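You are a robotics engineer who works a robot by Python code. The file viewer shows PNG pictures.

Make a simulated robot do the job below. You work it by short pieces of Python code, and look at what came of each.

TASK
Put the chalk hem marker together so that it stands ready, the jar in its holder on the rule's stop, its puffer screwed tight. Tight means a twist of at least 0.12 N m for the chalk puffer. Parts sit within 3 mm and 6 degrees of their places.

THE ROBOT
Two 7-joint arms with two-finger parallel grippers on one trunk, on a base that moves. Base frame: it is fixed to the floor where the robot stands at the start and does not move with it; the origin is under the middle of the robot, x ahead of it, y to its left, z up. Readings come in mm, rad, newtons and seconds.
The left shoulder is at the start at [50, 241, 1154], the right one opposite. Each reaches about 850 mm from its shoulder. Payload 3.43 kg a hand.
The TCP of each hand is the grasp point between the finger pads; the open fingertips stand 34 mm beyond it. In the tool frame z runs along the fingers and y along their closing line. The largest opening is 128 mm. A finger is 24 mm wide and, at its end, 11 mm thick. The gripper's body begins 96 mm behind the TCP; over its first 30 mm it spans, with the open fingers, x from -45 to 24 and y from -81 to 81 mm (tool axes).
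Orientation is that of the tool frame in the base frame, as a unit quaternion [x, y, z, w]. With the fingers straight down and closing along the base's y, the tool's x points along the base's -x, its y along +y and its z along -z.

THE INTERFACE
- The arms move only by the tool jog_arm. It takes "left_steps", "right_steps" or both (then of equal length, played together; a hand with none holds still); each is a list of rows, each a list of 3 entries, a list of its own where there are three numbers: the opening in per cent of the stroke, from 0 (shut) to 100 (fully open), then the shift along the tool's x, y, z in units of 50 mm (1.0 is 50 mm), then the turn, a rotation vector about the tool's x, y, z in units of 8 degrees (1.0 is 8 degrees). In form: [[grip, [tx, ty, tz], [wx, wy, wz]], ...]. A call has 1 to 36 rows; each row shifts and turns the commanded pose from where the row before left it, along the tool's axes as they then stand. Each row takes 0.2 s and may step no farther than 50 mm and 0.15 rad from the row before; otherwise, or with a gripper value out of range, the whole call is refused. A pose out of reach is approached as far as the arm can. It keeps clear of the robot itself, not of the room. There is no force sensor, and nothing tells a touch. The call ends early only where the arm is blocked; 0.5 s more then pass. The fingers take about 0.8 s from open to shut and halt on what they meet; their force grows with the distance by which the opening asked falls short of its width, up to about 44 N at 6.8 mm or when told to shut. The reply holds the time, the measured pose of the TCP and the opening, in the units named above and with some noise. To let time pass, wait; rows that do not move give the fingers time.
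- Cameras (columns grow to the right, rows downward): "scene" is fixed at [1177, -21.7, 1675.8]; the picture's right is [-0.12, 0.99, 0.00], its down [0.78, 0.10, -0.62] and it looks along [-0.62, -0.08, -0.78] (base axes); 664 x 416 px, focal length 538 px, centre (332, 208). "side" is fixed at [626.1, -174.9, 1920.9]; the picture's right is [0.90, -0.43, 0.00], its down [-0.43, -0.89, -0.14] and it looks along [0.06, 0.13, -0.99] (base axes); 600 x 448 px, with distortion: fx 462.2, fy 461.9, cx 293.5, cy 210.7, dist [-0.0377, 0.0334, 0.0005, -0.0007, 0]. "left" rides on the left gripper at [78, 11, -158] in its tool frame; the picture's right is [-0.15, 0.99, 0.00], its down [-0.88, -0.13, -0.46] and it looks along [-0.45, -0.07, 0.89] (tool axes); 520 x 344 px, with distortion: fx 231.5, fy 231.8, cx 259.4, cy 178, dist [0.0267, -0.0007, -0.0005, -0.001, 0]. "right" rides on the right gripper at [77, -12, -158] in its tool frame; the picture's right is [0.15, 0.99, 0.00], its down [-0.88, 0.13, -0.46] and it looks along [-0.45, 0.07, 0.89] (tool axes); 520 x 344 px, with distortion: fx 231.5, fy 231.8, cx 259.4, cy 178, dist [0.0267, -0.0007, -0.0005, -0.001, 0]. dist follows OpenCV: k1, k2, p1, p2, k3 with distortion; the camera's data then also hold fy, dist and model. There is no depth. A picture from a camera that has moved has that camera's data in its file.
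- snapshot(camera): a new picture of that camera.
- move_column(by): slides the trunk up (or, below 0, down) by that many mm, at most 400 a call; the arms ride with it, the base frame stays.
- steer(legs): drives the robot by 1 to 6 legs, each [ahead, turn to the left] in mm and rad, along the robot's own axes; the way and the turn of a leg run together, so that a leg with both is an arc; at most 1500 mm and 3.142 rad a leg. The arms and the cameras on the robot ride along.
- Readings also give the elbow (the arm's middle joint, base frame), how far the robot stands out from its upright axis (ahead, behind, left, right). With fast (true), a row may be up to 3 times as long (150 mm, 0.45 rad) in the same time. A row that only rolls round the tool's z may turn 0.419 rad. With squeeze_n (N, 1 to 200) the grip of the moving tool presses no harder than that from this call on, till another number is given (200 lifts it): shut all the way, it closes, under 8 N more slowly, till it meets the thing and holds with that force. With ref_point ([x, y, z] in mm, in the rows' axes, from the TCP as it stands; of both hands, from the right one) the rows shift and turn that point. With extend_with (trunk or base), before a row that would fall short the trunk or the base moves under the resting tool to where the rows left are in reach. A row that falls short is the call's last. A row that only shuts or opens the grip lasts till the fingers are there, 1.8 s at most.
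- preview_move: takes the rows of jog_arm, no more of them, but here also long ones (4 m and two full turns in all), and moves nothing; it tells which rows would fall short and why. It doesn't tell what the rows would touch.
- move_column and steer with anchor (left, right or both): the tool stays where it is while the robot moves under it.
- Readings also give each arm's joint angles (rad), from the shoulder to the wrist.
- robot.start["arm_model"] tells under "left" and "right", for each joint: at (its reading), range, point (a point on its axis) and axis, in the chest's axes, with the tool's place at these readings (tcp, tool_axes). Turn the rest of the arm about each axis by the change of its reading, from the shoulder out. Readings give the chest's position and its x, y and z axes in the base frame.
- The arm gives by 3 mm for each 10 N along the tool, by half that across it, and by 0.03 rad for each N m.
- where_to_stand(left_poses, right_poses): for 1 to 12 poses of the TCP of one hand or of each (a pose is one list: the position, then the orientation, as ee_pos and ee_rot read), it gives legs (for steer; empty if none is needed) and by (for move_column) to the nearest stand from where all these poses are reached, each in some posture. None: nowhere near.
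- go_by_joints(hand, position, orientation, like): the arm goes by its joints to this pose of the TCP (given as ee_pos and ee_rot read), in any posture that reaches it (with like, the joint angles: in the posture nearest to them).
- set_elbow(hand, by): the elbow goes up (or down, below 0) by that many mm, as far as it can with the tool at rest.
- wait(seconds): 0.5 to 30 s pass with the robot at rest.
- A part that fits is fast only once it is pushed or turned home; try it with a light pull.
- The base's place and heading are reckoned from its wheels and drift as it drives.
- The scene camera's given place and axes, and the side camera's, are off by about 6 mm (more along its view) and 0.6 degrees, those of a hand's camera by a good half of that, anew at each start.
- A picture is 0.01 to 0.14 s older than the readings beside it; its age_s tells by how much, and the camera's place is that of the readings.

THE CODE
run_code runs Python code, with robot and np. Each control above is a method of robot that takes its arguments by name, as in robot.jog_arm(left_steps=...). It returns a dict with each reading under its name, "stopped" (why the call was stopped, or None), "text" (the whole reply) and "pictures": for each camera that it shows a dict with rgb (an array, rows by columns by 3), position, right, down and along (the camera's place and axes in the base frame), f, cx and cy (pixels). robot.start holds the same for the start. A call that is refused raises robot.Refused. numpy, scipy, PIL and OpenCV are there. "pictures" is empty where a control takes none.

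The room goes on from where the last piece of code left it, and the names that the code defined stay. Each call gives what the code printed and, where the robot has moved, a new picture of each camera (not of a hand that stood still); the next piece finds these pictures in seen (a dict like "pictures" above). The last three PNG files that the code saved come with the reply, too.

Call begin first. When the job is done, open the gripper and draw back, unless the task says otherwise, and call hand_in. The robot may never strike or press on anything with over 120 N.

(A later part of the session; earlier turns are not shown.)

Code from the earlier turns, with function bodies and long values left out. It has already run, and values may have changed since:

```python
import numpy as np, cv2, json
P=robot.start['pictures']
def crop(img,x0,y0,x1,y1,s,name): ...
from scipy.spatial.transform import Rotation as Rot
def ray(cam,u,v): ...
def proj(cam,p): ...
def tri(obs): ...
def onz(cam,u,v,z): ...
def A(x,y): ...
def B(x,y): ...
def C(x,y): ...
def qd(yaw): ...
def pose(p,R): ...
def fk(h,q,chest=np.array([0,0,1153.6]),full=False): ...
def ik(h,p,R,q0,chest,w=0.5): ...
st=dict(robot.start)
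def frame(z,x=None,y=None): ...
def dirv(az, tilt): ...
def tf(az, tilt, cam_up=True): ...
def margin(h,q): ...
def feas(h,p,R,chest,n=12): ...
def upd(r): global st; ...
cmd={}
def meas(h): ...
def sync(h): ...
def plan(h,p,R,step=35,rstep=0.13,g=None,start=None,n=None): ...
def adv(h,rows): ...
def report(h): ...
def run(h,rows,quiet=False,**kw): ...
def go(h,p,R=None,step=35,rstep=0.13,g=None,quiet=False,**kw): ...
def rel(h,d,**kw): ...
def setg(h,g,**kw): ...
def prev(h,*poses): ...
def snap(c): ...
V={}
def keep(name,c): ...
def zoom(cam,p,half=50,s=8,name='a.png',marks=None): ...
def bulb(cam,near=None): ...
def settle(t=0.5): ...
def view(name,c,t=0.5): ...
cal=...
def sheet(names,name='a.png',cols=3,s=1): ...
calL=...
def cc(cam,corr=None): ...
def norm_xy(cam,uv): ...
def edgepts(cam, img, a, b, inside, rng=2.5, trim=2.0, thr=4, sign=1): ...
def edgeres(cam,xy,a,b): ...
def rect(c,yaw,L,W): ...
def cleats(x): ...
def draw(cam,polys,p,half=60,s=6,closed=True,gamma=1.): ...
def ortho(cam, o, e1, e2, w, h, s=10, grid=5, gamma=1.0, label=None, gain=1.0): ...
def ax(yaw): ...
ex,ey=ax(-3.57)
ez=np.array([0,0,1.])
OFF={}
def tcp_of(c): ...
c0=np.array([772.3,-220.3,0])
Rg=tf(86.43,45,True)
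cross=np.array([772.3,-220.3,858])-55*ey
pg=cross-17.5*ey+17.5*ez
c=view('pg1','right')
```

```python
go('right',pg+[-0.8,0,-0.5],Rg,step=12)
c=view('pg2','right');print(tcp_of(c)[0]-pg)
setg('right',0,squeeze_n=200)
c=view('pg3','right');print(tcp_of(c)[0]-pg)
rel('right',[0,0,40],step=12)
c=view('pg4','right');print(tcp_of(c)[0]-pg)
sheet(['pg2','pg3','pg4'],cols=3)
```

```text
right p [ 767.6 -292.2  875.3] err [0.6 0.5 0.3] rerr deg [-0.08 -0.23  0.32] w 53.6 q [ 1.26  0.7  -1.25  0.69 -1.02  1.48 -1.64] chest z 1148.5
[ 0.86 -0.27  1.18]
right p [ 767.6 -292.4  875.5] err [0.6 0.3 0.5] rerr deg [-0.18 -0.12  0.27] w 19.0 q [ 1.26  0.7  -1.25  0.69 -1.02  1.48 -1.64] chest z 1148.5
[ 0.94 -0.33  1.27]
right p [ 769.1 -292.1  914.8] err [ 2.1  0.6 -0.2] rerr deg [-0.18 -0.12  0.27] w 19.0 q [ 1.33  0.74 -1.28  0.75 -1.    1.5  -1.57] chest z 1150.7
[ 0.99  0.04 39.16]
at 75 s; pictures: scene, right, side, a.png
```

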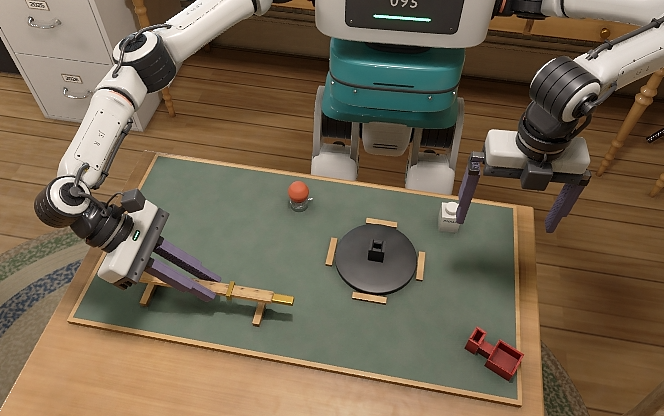

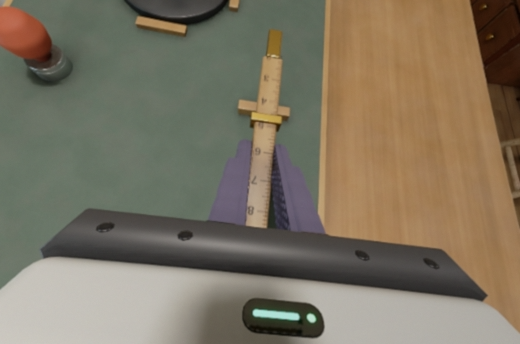

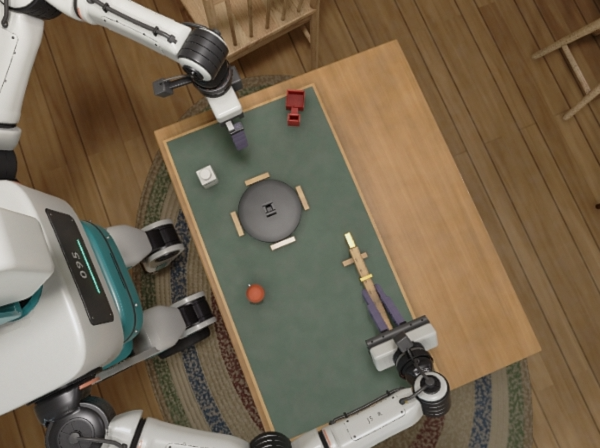

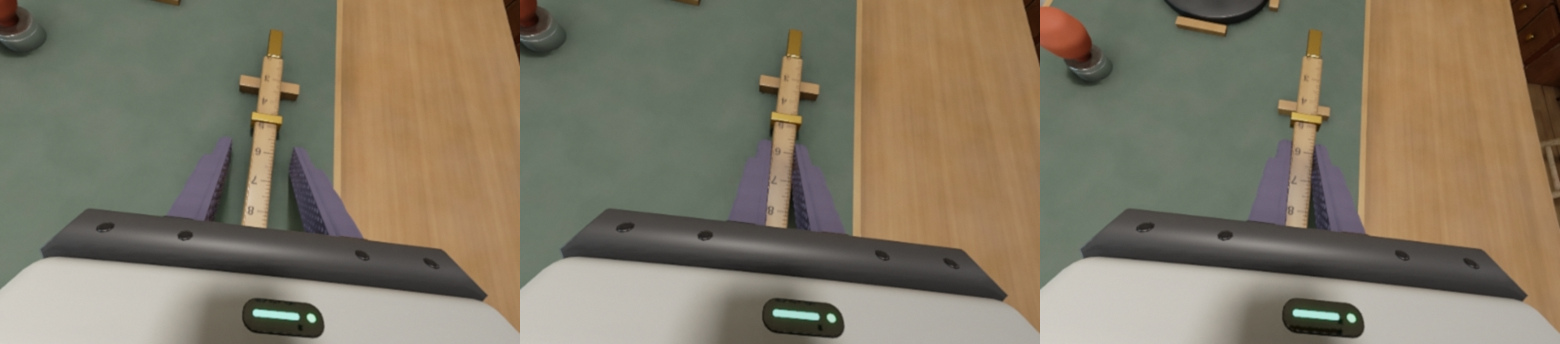

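```python
pt,Rt=tcp_of(V['pg3'])
tip_t=Rt.inv().apply(np.array([772.3,-220.3,858])+85*ey-pt)   # tenon end in tool frame
axis_t=Rt.inv().apply(-ey); wide_t=Rt.inv().apply(ex)
print(tip_t,axis_t,wide_t)
Rf0=tf(-3.57,45,False);print(Rf0.apply(axis_t),Rf0.apply(wide_t))
# exact upright orientation
Rf=frame(ez,y=ey*np.sign(Rf0.apply(wide_t)@ey))*frame(axis_t,y=wide_t).inv()
print(np.degrees((Rf*Rf0.inv()).as_rotvec()))
SOC=np.array([647.2,-4.7,888.])
pf=SOC+[0,0,45]-Rf.apply(tip_t);print(pf)
way=[([730,-260,1060],Rg),([660,-130,1110],Rf),(pf+[0,0,15],Rf)]
def simpath(h,way,n=6,extra=None):
    p0,R0=cmd[h];q=np.array(st[h+'_joint angles']);ch=np.array(st['chest position'])
    for p,R in way:
        p=np.array(p,float);rv=(R0.inv()*R).as_rotvec()
        for i in range(1,n+1):
            pi=p0+(p-p0)*i/n;Ri=R0*Rot.from_rotvec(rv*i/n);q,e=ik(h,pi,Ri,q,ch,w=1);pts=fk(h,q,ch,True)[2]
            print(pi.round(),round(e,1),q.round(2),'elb',pts[3].round(),'wr',pts[5].round(),extra(pi,Ri) if extra else '')
        p0,R0=p,R
simpath('right',way,4,lambda p,R:((p+R.apply(tip_t)).round(),(p+R.apply(tip_t+317*axis_t)).round()))
prev('right',*way)
```

```text
[ 98.72  -0.14 124.5 ] [-0.71 -0.01 -0.7 ] [-0.01  1.   -0.  ]
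[ 0.   -0.01  1.  ] [0.06 1.   0.01]
[-0.33 -0.18  0.15]
[ 628.53   -2.57 1090.77]
[ 758. -284.  951.] 0.0 [ 1.37  0.81 -1.27  0.91 -0.99  1.5  -1.45] elb [ 447. -454. 1111.] wr [ 747. -451. 1118.] (array([ 767., -127.,  933.]), array([ 746., -443.,  932.]))
[ 748. -276.  988.] 0.0 [ 1.42  0.85 -1.26  1.01 -0.99  1.51 -1.35] elb [ 440. -463. 1124.] wr [ 738. -443. 1154.] (array([ 758., -119.,  969.]), array([ 737., -435.,  968.]))
[ 739. -268. 1024.] 0.0 [ 1.48  0.88 -1.25  1.09 -0.98  1.54 -1.26] elb [ 435. -469. 1137.] wr [ 729. -435. 1191.] (array([ 749., -111., 1006.]), array([ 727., -427., 1004.]))
[ 730. -260. 1060.] 0.0 [ 1.54  0.89 -1.24  1.14 -0.98  1.57 -1.18] elb [ 432. -472. 1150.] wr [ 720. -427. 1227.] (array([ 740., -102., 1042.]), array([ 718., -419., 1041.]))
[ 712. -228. 1072.] 0.0 [ 1.66  0.86 -1.28  1.39 -1.22  1.58 -1.31] elb [ 439. -464. 1175.] wr [ 691. -337. 1280.] (array([ 689.,  -87., 1003.]), array([ 747., -380., 1108.]))
[ 695. -195. 1085.] 0.0 [ 1.76  0.81 -1.33  1.66 -1.46  1.6  -1.41] elb [ 446. -453. 1198.] wr [ 636. -247. 1308.] (array([661., -94., 967.]), array([ 753., -312., 1178.]))
[ 678. -162. 1098.] 0.0 [ 1.85  0.74 -1.39  1.92 -1.7   1.62 -1.51] elb [ 455. -436. 1220.] wr [ 565. -170. 1305.] (array([ 659., -114.,  947.]), array([ 729., -225., 1236.]))
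[ 660. -130. 1110.] 0.0 [ 1.93  0.66 -1.49  2.16 -1.96  1.65 -1.62] elb [ 463. -416. 1242.] wr [ 493. -119. 1276.] (array([ 679., -132.,  952.]), array([ 679., -132., 1269.]))
[ 652.  -98. 1109.] 0.0 [ 1.93  0.55 -1.49  2.13 -1.95  1.69 -1.55] elb [ 479. -387. 1250.] wr [ 485.  -87. 1275.] (array([ 671., -100.,  951.]), array([ 671., -100., 1268.]))
[ 644.  -66. 1108.] 0.0 [ 1.94  0.44 -1.49  2.1  -1.95  1.72 -1.48] elb [ 492. -355. 1256.] wr [ 477.  -55. 1274.] (array([663., -68., 950.]), array([ 663.,  -68., 1267.]))
[ 636.  -34. 1107.] 0.0 [ 1.94  0.32 -1.49  2.05 -1.94  1.74 -1.42] elb [ 502. -322. 1262.] wr [ 469.  -24. 1273.] (array([655., -37., 949.]), array([ 655.,  -37., 1266.]))
[ 629.   -3. 1106.] 0.0 [ 1.95  0.21 -1.49  1.98 -1.94  1.76 -1.38] elb [ 507. -289. 1266.] wr [ 461.    8. 1272.] (array([647.,  -5., 948.]), array([ 647.,   -5., 1265.]))
every row is in reach
at 75 s; pictures: scene, side
```

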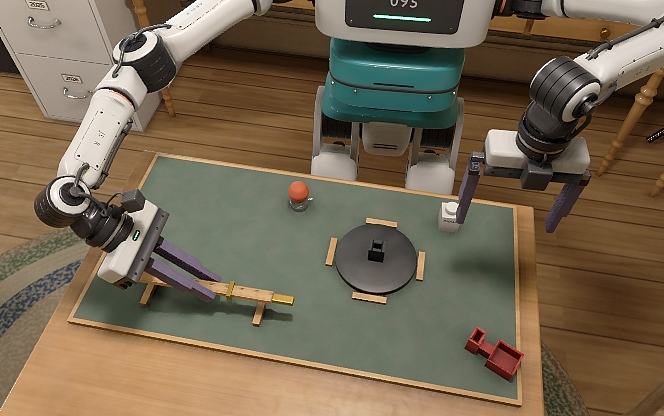

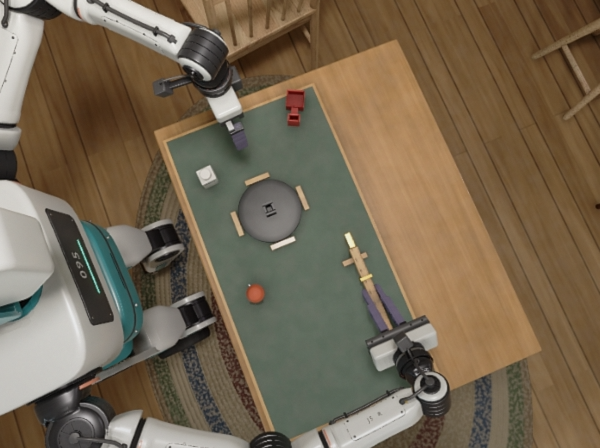

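```python
Rv=tf(-93.57,45,False)
prev('left',([660,150,980],Rv),([655,90,925],Rv))
go('left',[660,150,980],Rv,quiet=True)
go('left',[655,90,925],Rv)
for p,R in way: go('right',p,R,step=30,rstep=0.1)
view('in1r','right');view('in1l','left')
print(tcp_of(V['in1r'])[0]-cmd['right'][0])
```

```text
every row is in reach
left p [654.3  88.2 924.5] err [-0.7 -1.8 -0.5] rerr deg [-0.25  0.21  0.24] w 128.3 q [ 1.39  0.84 -1.53  1.63  2.11 -1.   -1.05] chest z 1157.6
right p [ 731.3 -260.9 1062. ] err [ 1.3 -0.9  2. ] rerr deg [ 0.07 -0.26 -0.04] w 18.9 q [ 1.52  0.88 -1.22  1.13 -0.99  1.57 -1.19] chest z 1157.6
right p [ 660.9 -130.3 1110.4] err [ 0.9 -0.3  0.4] rerr deg [ 0.12 -0.15 -0.01] w 18.9 q [ 1.92  0.66 -1.49  2.16 -1.97  1.64 -1.62] chest z 1152.5
right p [ 629.4   -2.  1107.5] err [0.9 0.6 1.7] rerr deg [ 0.26 -0.   -0.32] w 18.9 q [ 1.96  0.22 -1.52  1.98 -1.93  1.74 -1.36] chest z 1156.1
[1.31 0.43 1.98]
at 88 s; pictures: scene, right, left, side
```

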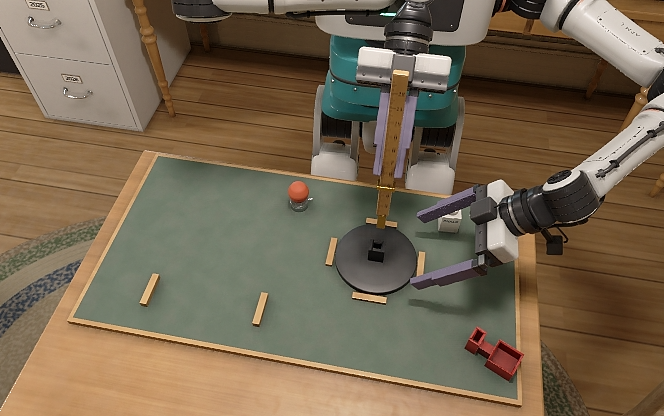

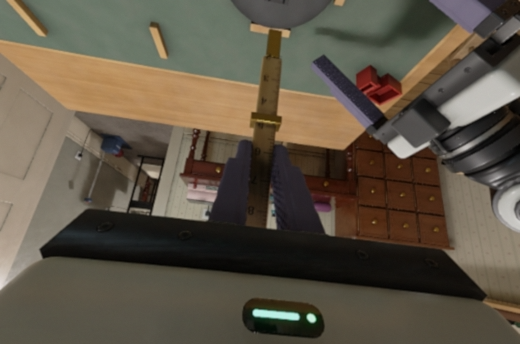

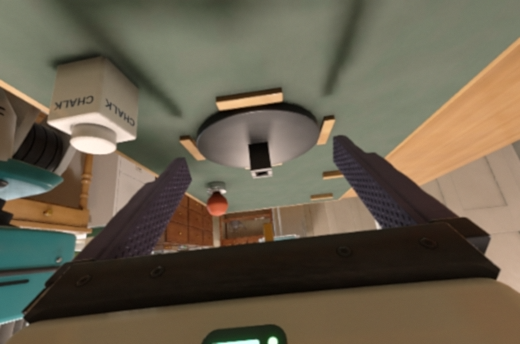

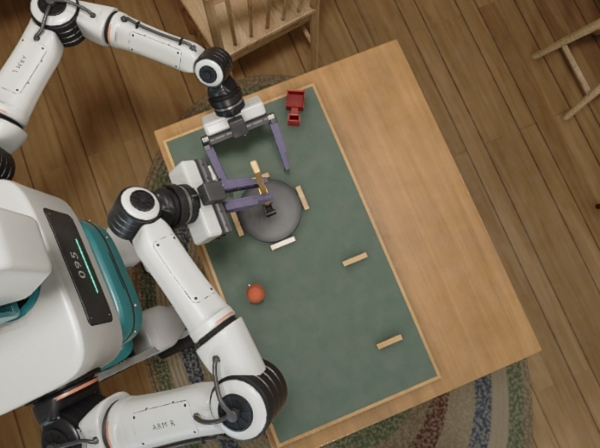

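```python
go('left',[655,40,910],Rv,step=20)
go('right',SOC+[0,0,8]-Rf.apply(tip_t)-[1,0.3,1.5],Rf,step=15)
view('in2r','right');view('in2l','left')
p,R=tcp_of(V['in2r']);print(p+R.apply(tip_t)-SOC,R.apply(axis_t))
o=SOC+[0,0,10]
sheet([ortho(cc(V['in2l']),o+7*ey,-ex,ez,60,100,9,grid=5,gamma=.7),ortho(cc(V['in2r']),o-5*ex,-ey,ez,60,100,9,grid=5,gamma=.7)],cols=2)
```

```text
left p [654.6  39.  909.2] err [-0.4 -1.  -0.8] rerr deg [-0.28  0.24  0.31] w 128.3 q [ 1.4   0.72 -1.58  1.62  2.07 -0.91 -0.98] chest z 1156.1
right p [ 628.3   -3.4 1055. ] err [ 0.8 -0.5  2.7] rerr deg [ 0.32 -0.   -0.17] w 18.9 q [ 1.88  0.21 -1.61  2.05 -2.04  1.7  -1.27] chest z 1156.1
[-0.86  0.84  8.04] [-0. -0.  1.]
at 92 s; pictures: scene, right, left, side, a.png
```

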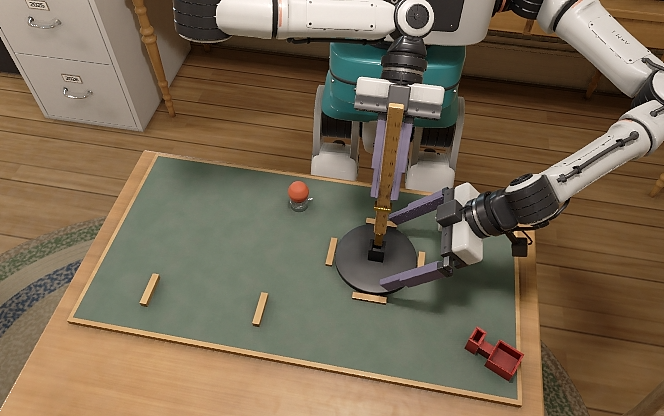

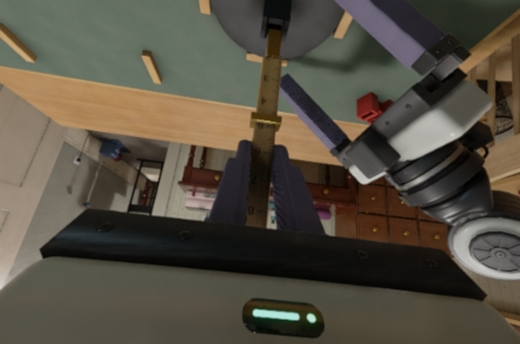

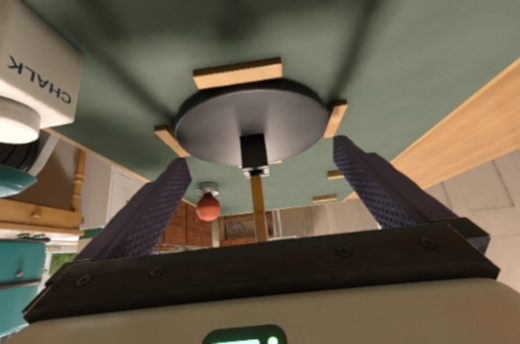

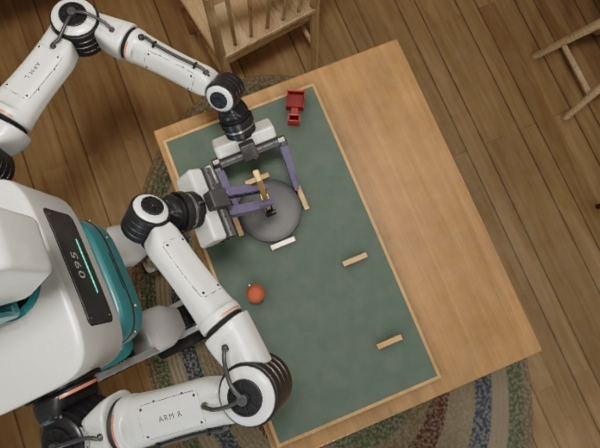

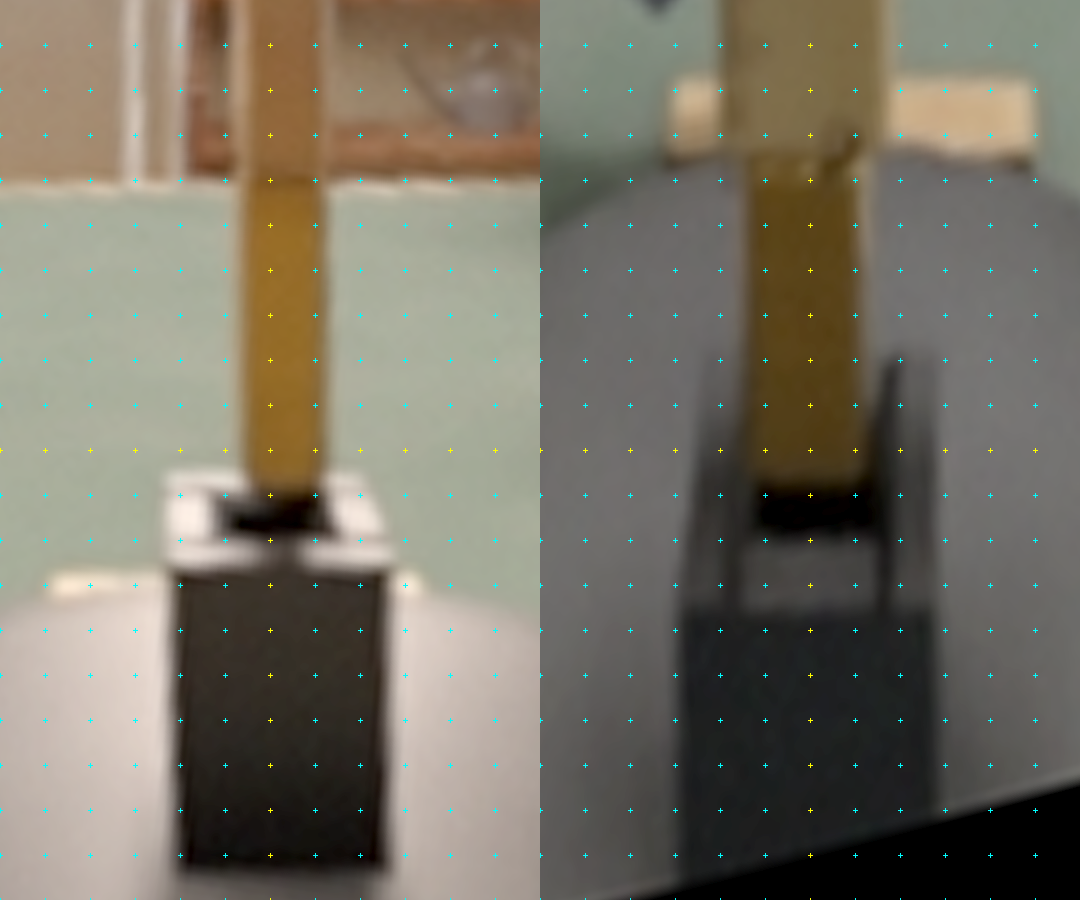

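```python
def ins_view(n):
    view(n+'r','right');view(n+'l','left')
    p,R=tcp_of(V[n+'r']);print(n,'tip',p+R.apply(tip_t)-SOC,'err',p-cmd['right'][0],np.degrees((R*cmd['right'][1].inv()).as_rotvec()))
    return [ortho(cc(V[n+'l']),o+7*ey,-ex,ez,60,100,7,grid=5,gamma=.7),ortho(cc(V[n+'r']),o-5*ex,-ey,ez,60,100,7,grid=5,gamma=.7)]
rel('right',[0.9,-0.7,-3],step=3,quiet=True)
a=ins_view('in3')
rel('right',[0,0,-17],step=3,quiet=True)
b=ins_view('in4')
sheet(a+b,cols=4)
```

```text
in3 tip [-0.33  1.23  4.38] err [-0.25  1.62  0.89] [ 0.23 -0.01 -0.07]
in4 tip [  0.16   0.99 -14.68] err [-0.64  1.16 -1.28] [ 0.33 -0.33 -0.2 ]
at 96 s; pictures: scene, right, side, a.png
```

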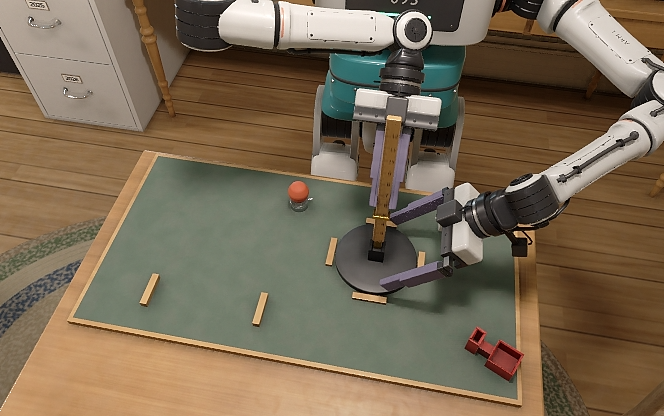

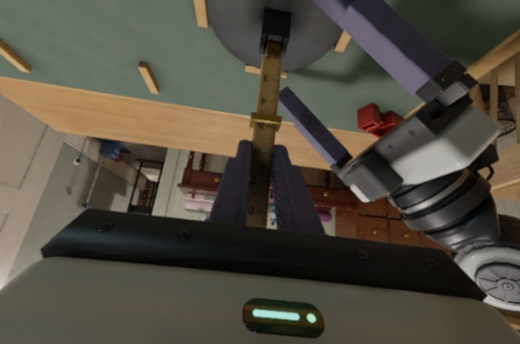

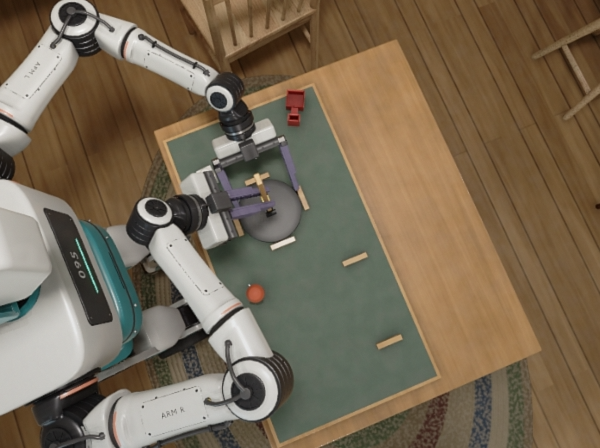

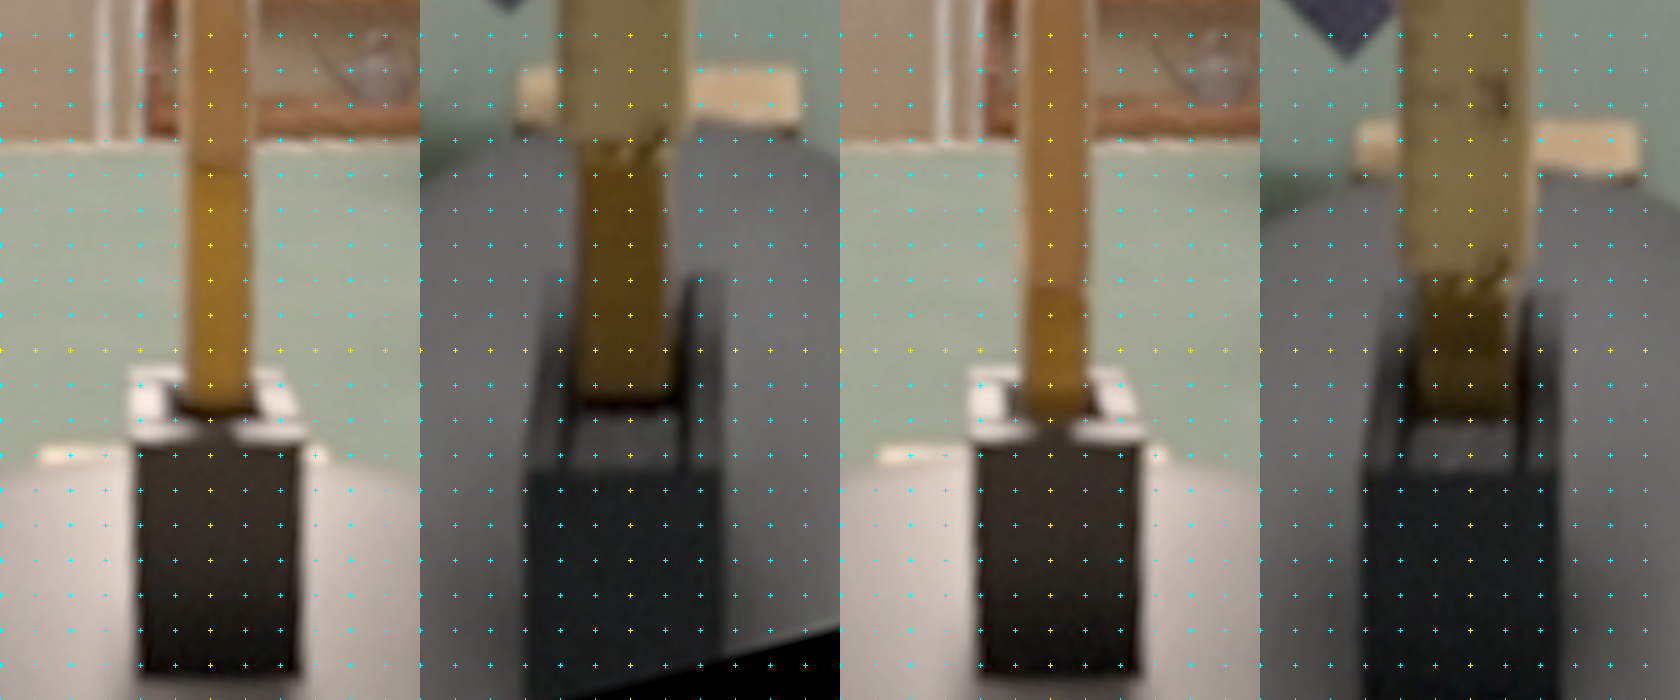

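```python
rel('right',[0,0,-12],step=3,quiet=True)
a=ins_view('in5')
rel('right',[0,0,-6],step=2,quiet=True)
b=ins_view('in6')
rel('right',[0,0,-4],step=2,quiet=True)
c=ins_view('in7')
sheet([a[0],b[0],c[0],c[1]],cols=4)
```

```text
in5 tip [ -0.56  -0.17 -25.73] err [-0.39  0.63 -0.22] [ 0.09  0.03 -0.2 ]
in6 tip [ -0.19   0.14 -30.97] err [-0.07  0.73  0.54] [ 0.17  0.01 -0.15]
in7 tip [  0.73  -0.23 -30.7 ] err [-0.05  0.51  4.69] [ 0.11 -0.32 -0.14]
at 101 s; pictures: scene, right, side, a.png
```

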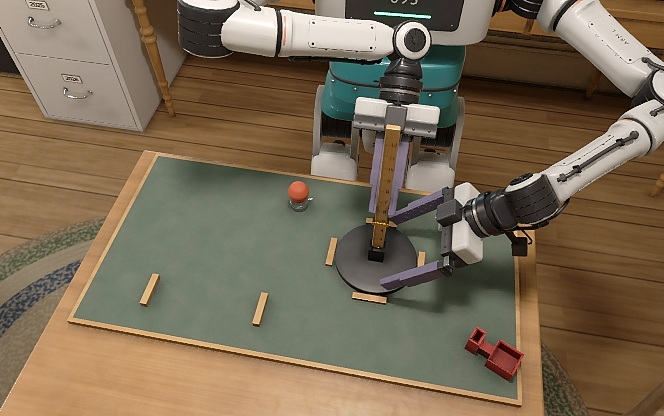

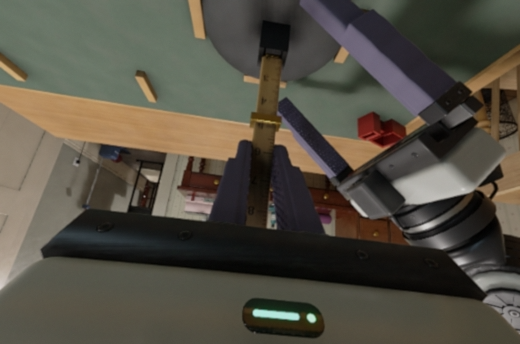

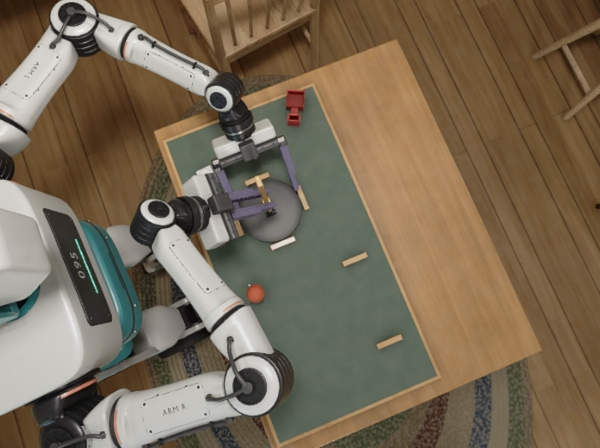

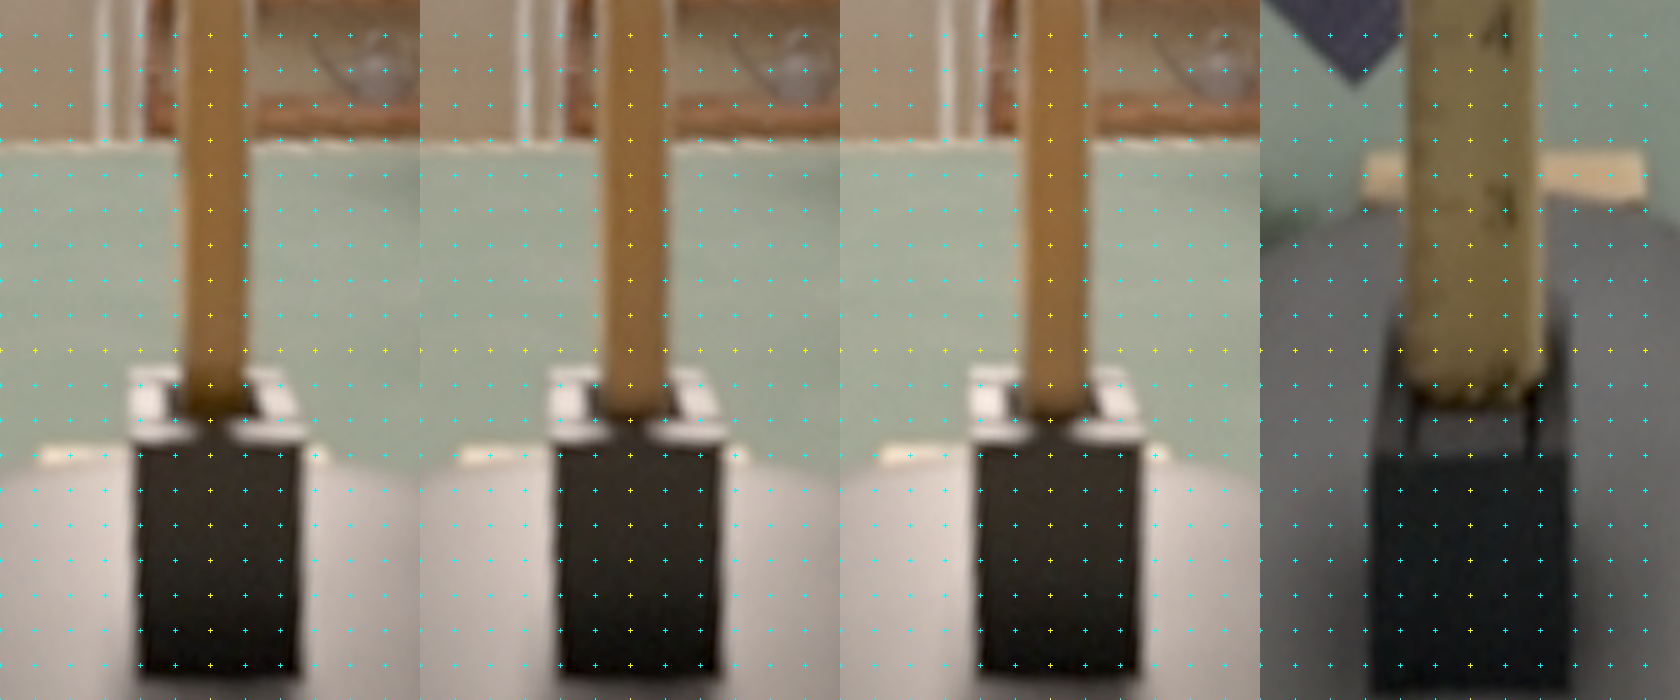

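```python
ims=[]
for i in range(3):
    rel('right',[0,0,-1.7],step=2,quiet=True)
    a=ins_view('in8%d'%i);ims+=[a[1]]
    if (tcp_of(V['in8%dr'%i])[0]-cmd['right'][0])[2]>9: break
sheet(ims+[a[0]],cols=4)
```

```text
in80 tip [  1.05  -0.76 -31.45] err [-0.11 -0.15  5.6 ] [ 0.16 -0.46 -0.11]
in81 tip [ -0.29   0.72 -29.45] err [-1.86  1.47  9.24] [ 0.11 -0.61 -0.15]
at 104 s; pictures: scene, side, a.png
```

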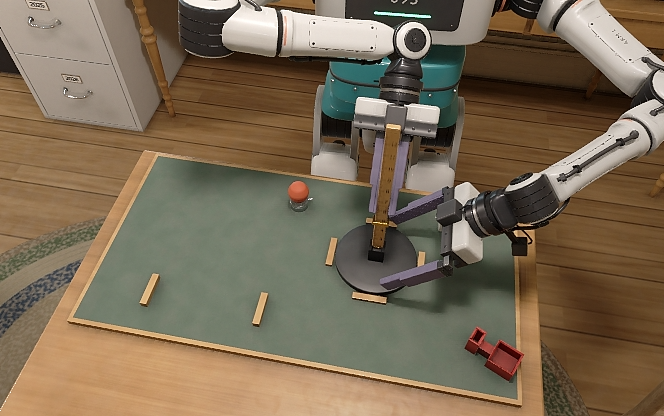

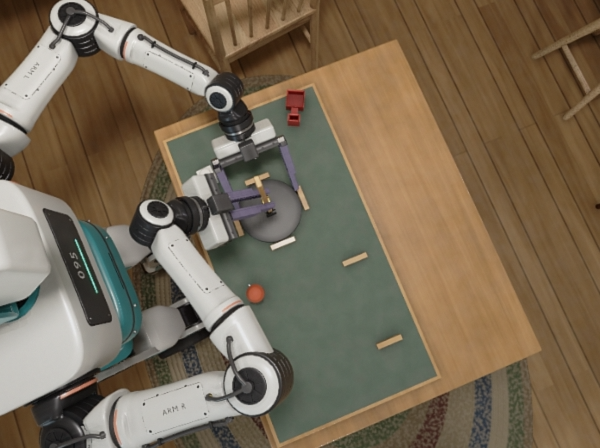

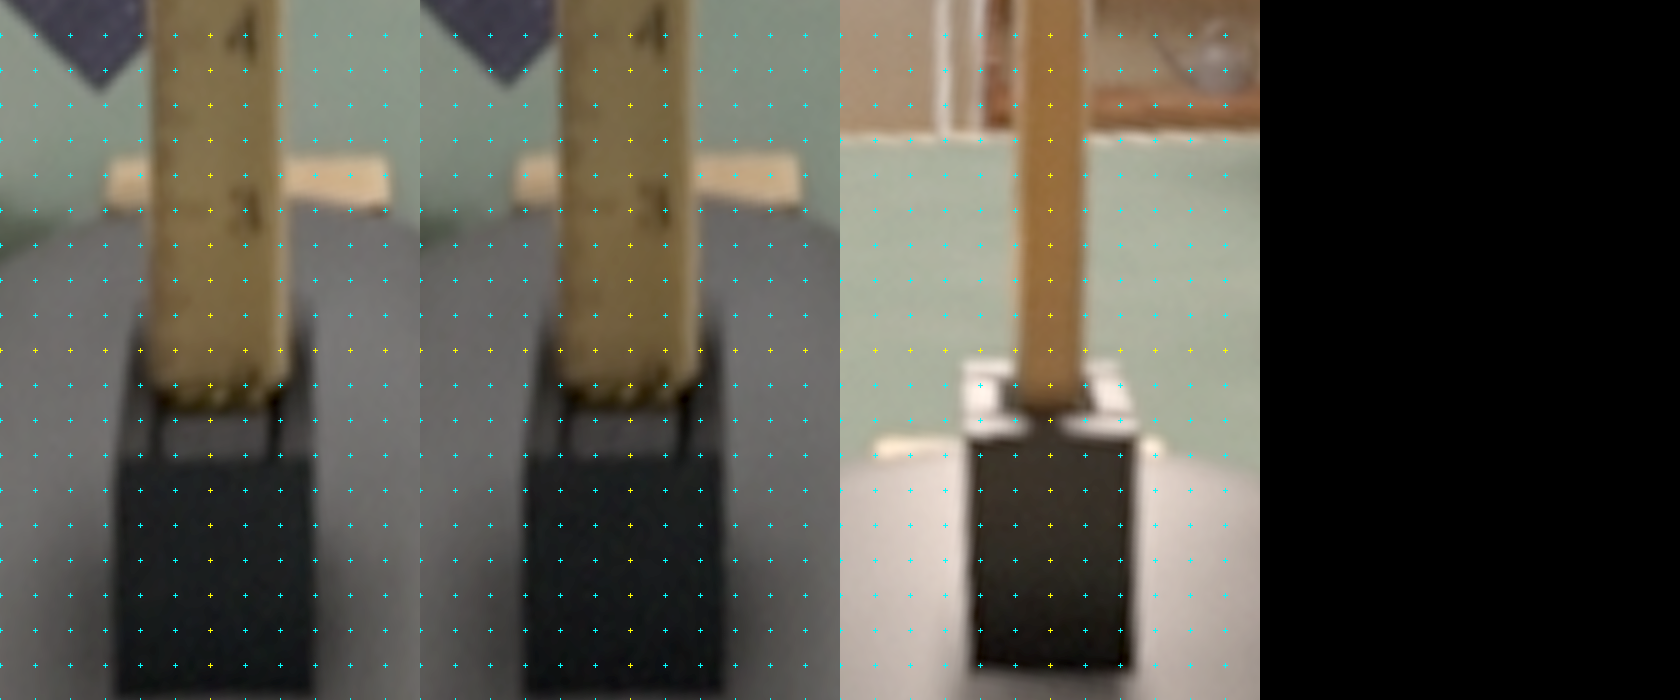

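```python
rel('right',[0,0,7.5],step=3,quiet=True)
a=ins_view('in9')
rel('right',[0,0,2.5],step=2,quiet=True)
b=ins_view('in10')
sheet([a[0],b[0],a[1],b[1]],cols=4)
```

```text
in9 tip [  0.1    0.3  -31.03] err [-0.06  0.86  0.35] [ 0.18 -0.1  -0.15]
in10 tip [ -0.99  -0.28 -30.14] err [-0.72  0.3  -1.22] [ 0.17  0.06 -0.16]
at 107 s; pictures: scene, side, a.png
```

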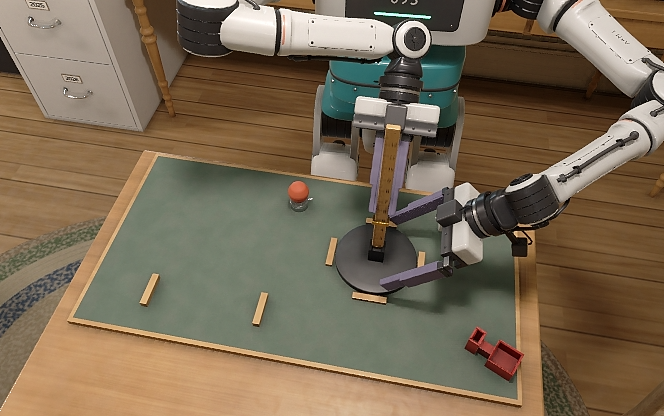

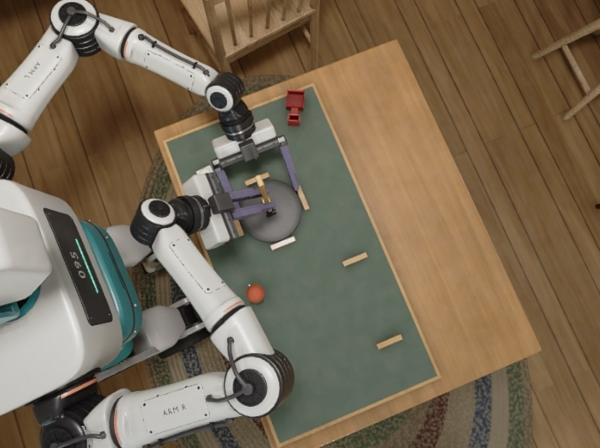

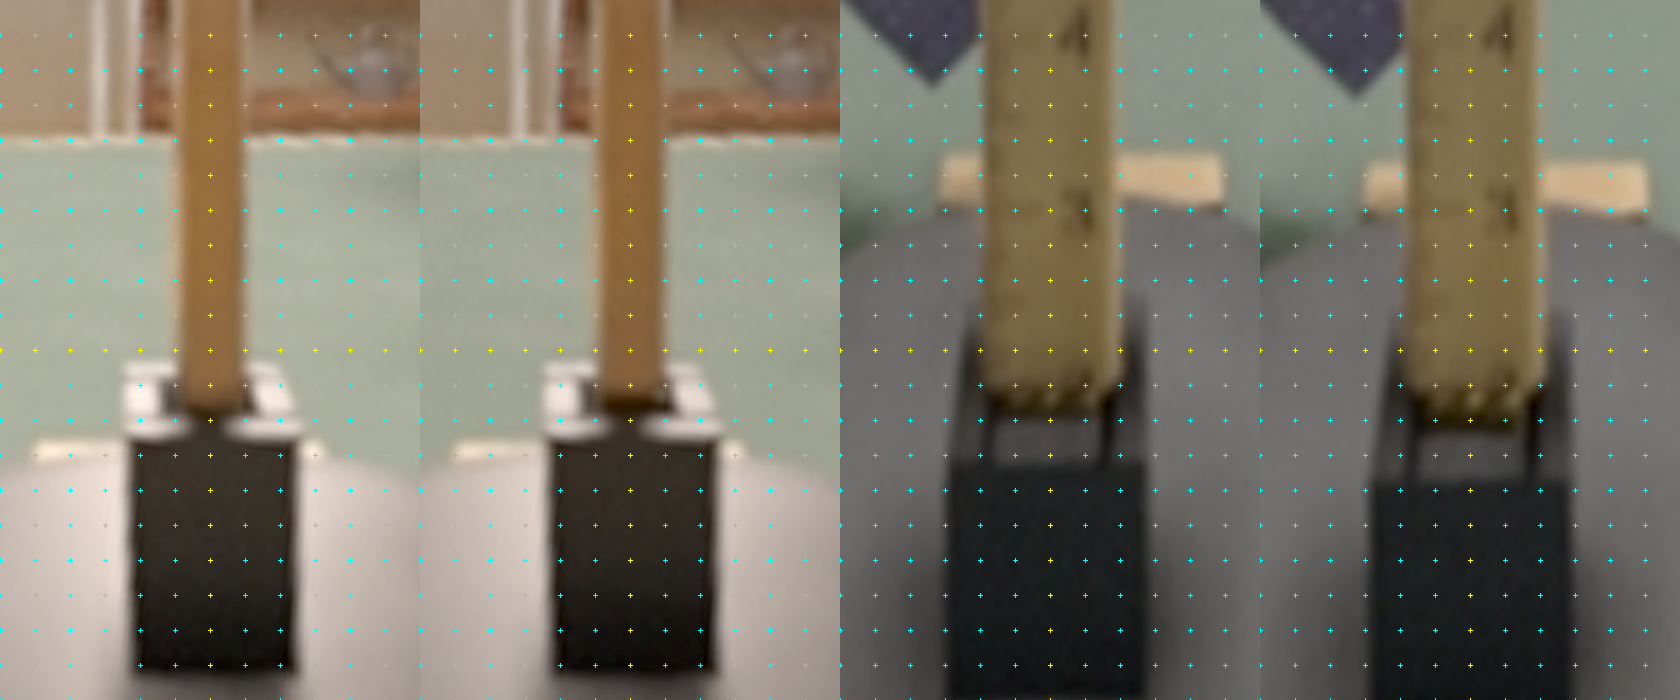

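```python
rel('right',[0,0,-6],step=2,quiet=True)
a=ins_view('in11')
rel('right',[0,0,3],step=2,quiet=True)
setg('right',25,quiet=True);setg('right',50,quiet=True)
b=ins_view('in12')
go('right',cmd['right'][0]-50*ex+[0,0,15],step=15)
c=ins_view('in13')
sheet([a[0],b[0],c[0],c[1]],cols=4)
```

```text
in11 tip [  0.39   0.09 -29.91] err [-0.14  0.45  4.92] [ 0.25 -0.23 -0.14]
in12 tip [  1.08  -0.26 -32.11] err [ 0.56  0.29 -0.28] [ 0.18 -0.23 -0.13]
right p [ 580.2    0.4 1029.4] err [1.7 0.9 0.5] rerr deg [ 0.27 -0.36 -0.07] w 63.9 q [ 1.92  0.13 -1.67  2.18 -2.01  1.73 -1.06] chest z 1157.2
in13 tip [-48.19   4.36 -17.77] err [ 1.24  1.71 -0.94] [ 0.2  -0.21 -0.06]
at 115 s; pictures: scene, right, side, a.png
```

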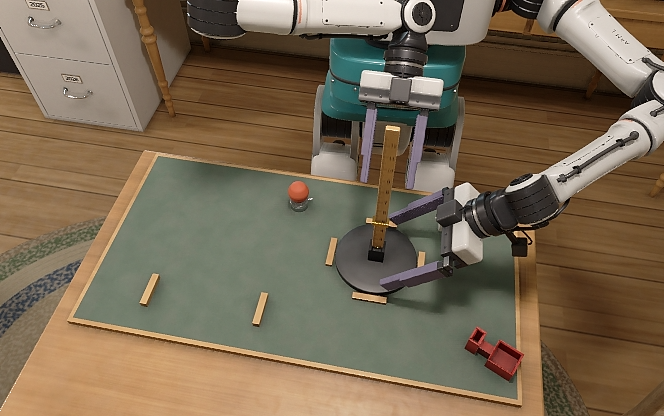

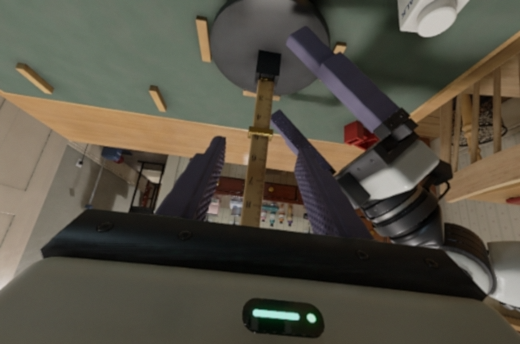

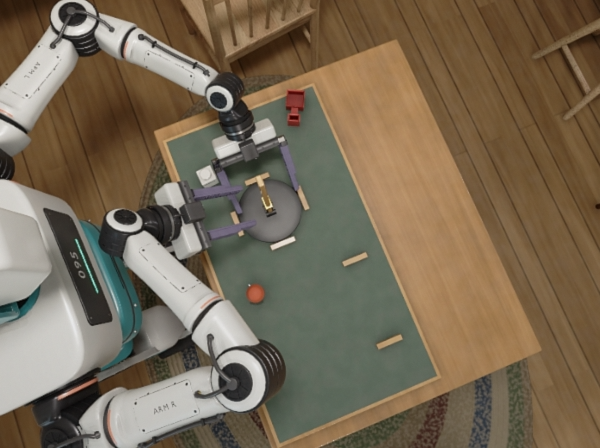

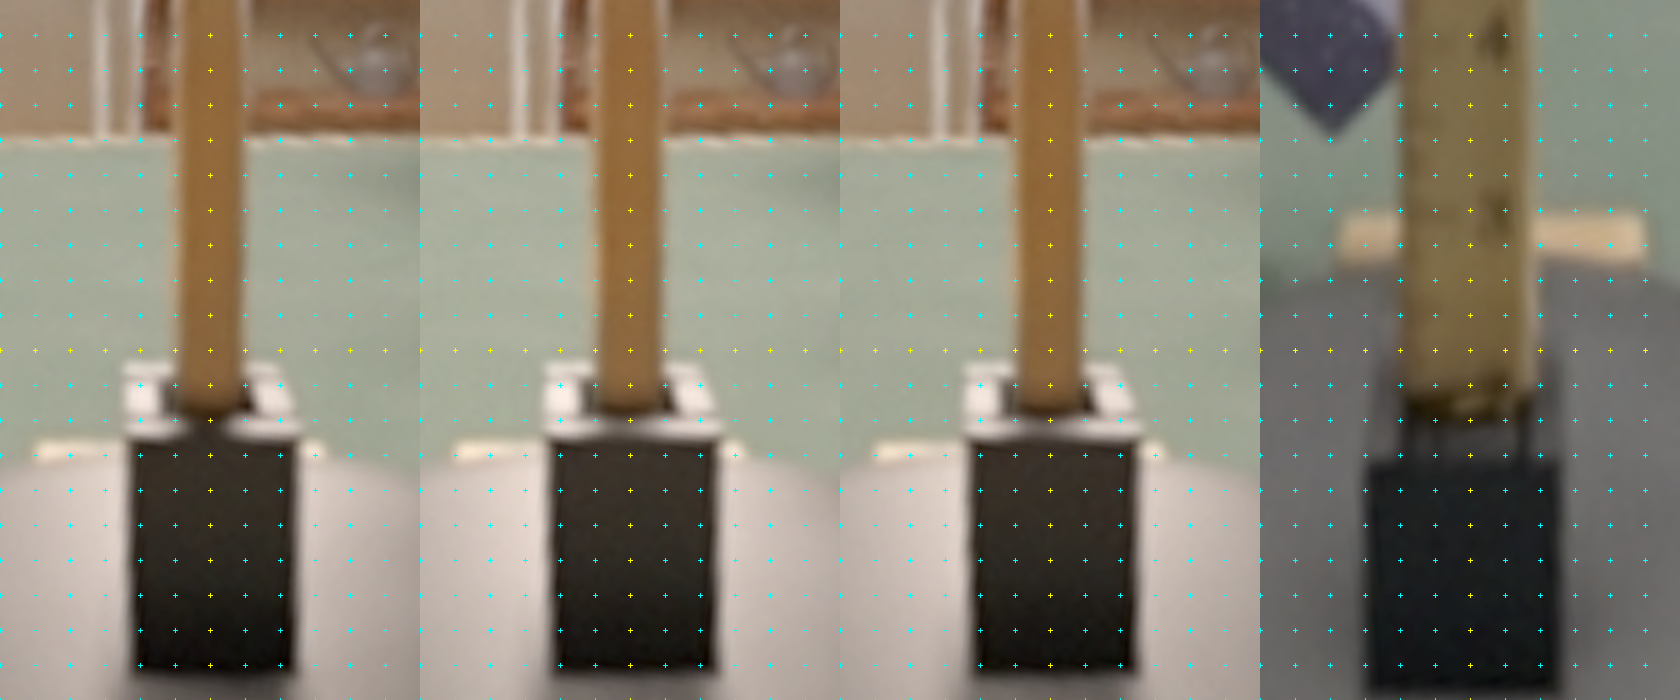

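```python
go('left',[665,150,975],Rv,step=25,quiet=True)
w=[([585,-110,1040],tf(0,30,False)),([600,-230,1040],tf(0,10,False))]
prev('right',*w)
for p,R in w: go('right',p,R,step=25,quiet=True)
report('right')
for n in('hol1','hol2','hol3'): V[n]['name']='left'
hx,hy=ax(59.6)
sheet([ortho(cc(V[n]),[802,183,z],hx,hy,110,66,8,grid=5,label=n+' %d'%z,gamma=.7) for n in ['hol1','hol2','cr6','cr7'] for z in(868,878)],cols=2)
```

```text
every row is in reach
right p [ 601.5 -230.1 1041. ] err [ 1.5 -0.1  1. ] rerr deg [0.44 0.02 0.27] w 63.9 q [ 1.88  0.96 -1.55  2.02 -1.44  1.65 -2.07] chest z 1158.7
at 119 s; pictures: scene, right, left, side
```

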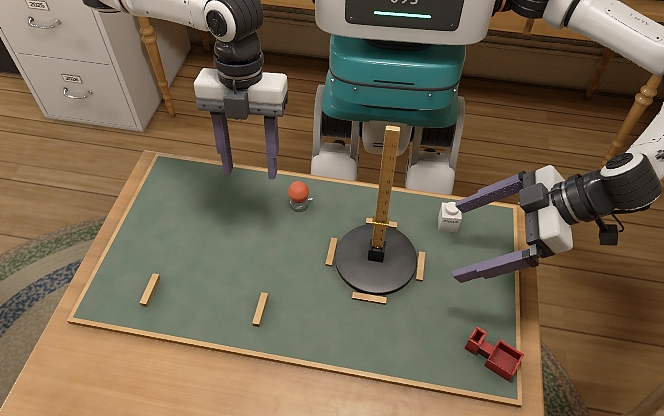

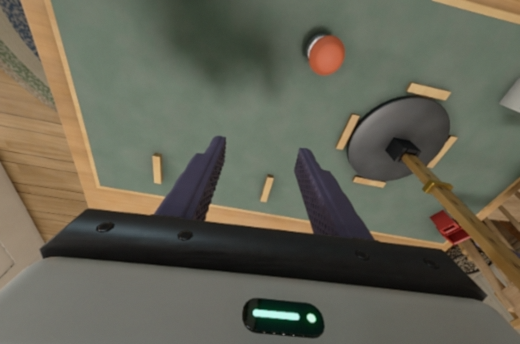

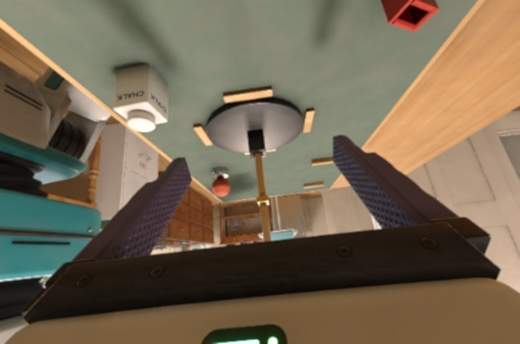

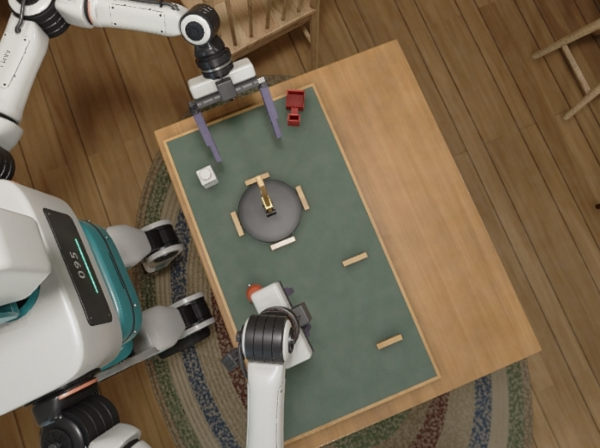

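```python
sheet([ortho(cc(V[n]),[802,183,z],hx,hy,110,66,7,grid=5,label=n+' %d'%z,gamma=.7) for n in ['hol1','hol2','cr7'] for z in(868,878)],cols=2)
go('left',[700,200,1030],tf(-30,10,False),quiet=True);view('ch1','left')
go('left',[760,190,980],qd(0),quiet=True);view('ch2','left');report('left')
sheet(['ch1','ch2','cr7',P['left']['rgb']],'b.png',cols=2)
```

```text
left p [759.6 188.8 978.2] err [-0.4 -1.2 -1.8] rerr deg [0.   0.11 0.11] w 128.3 q [ 1.81  0.43 -1.82  1.1   1.83 -1.54  0.64] chest z 1156.1
at 124 s; pictures: scene, left, side, a.png, b.png
```

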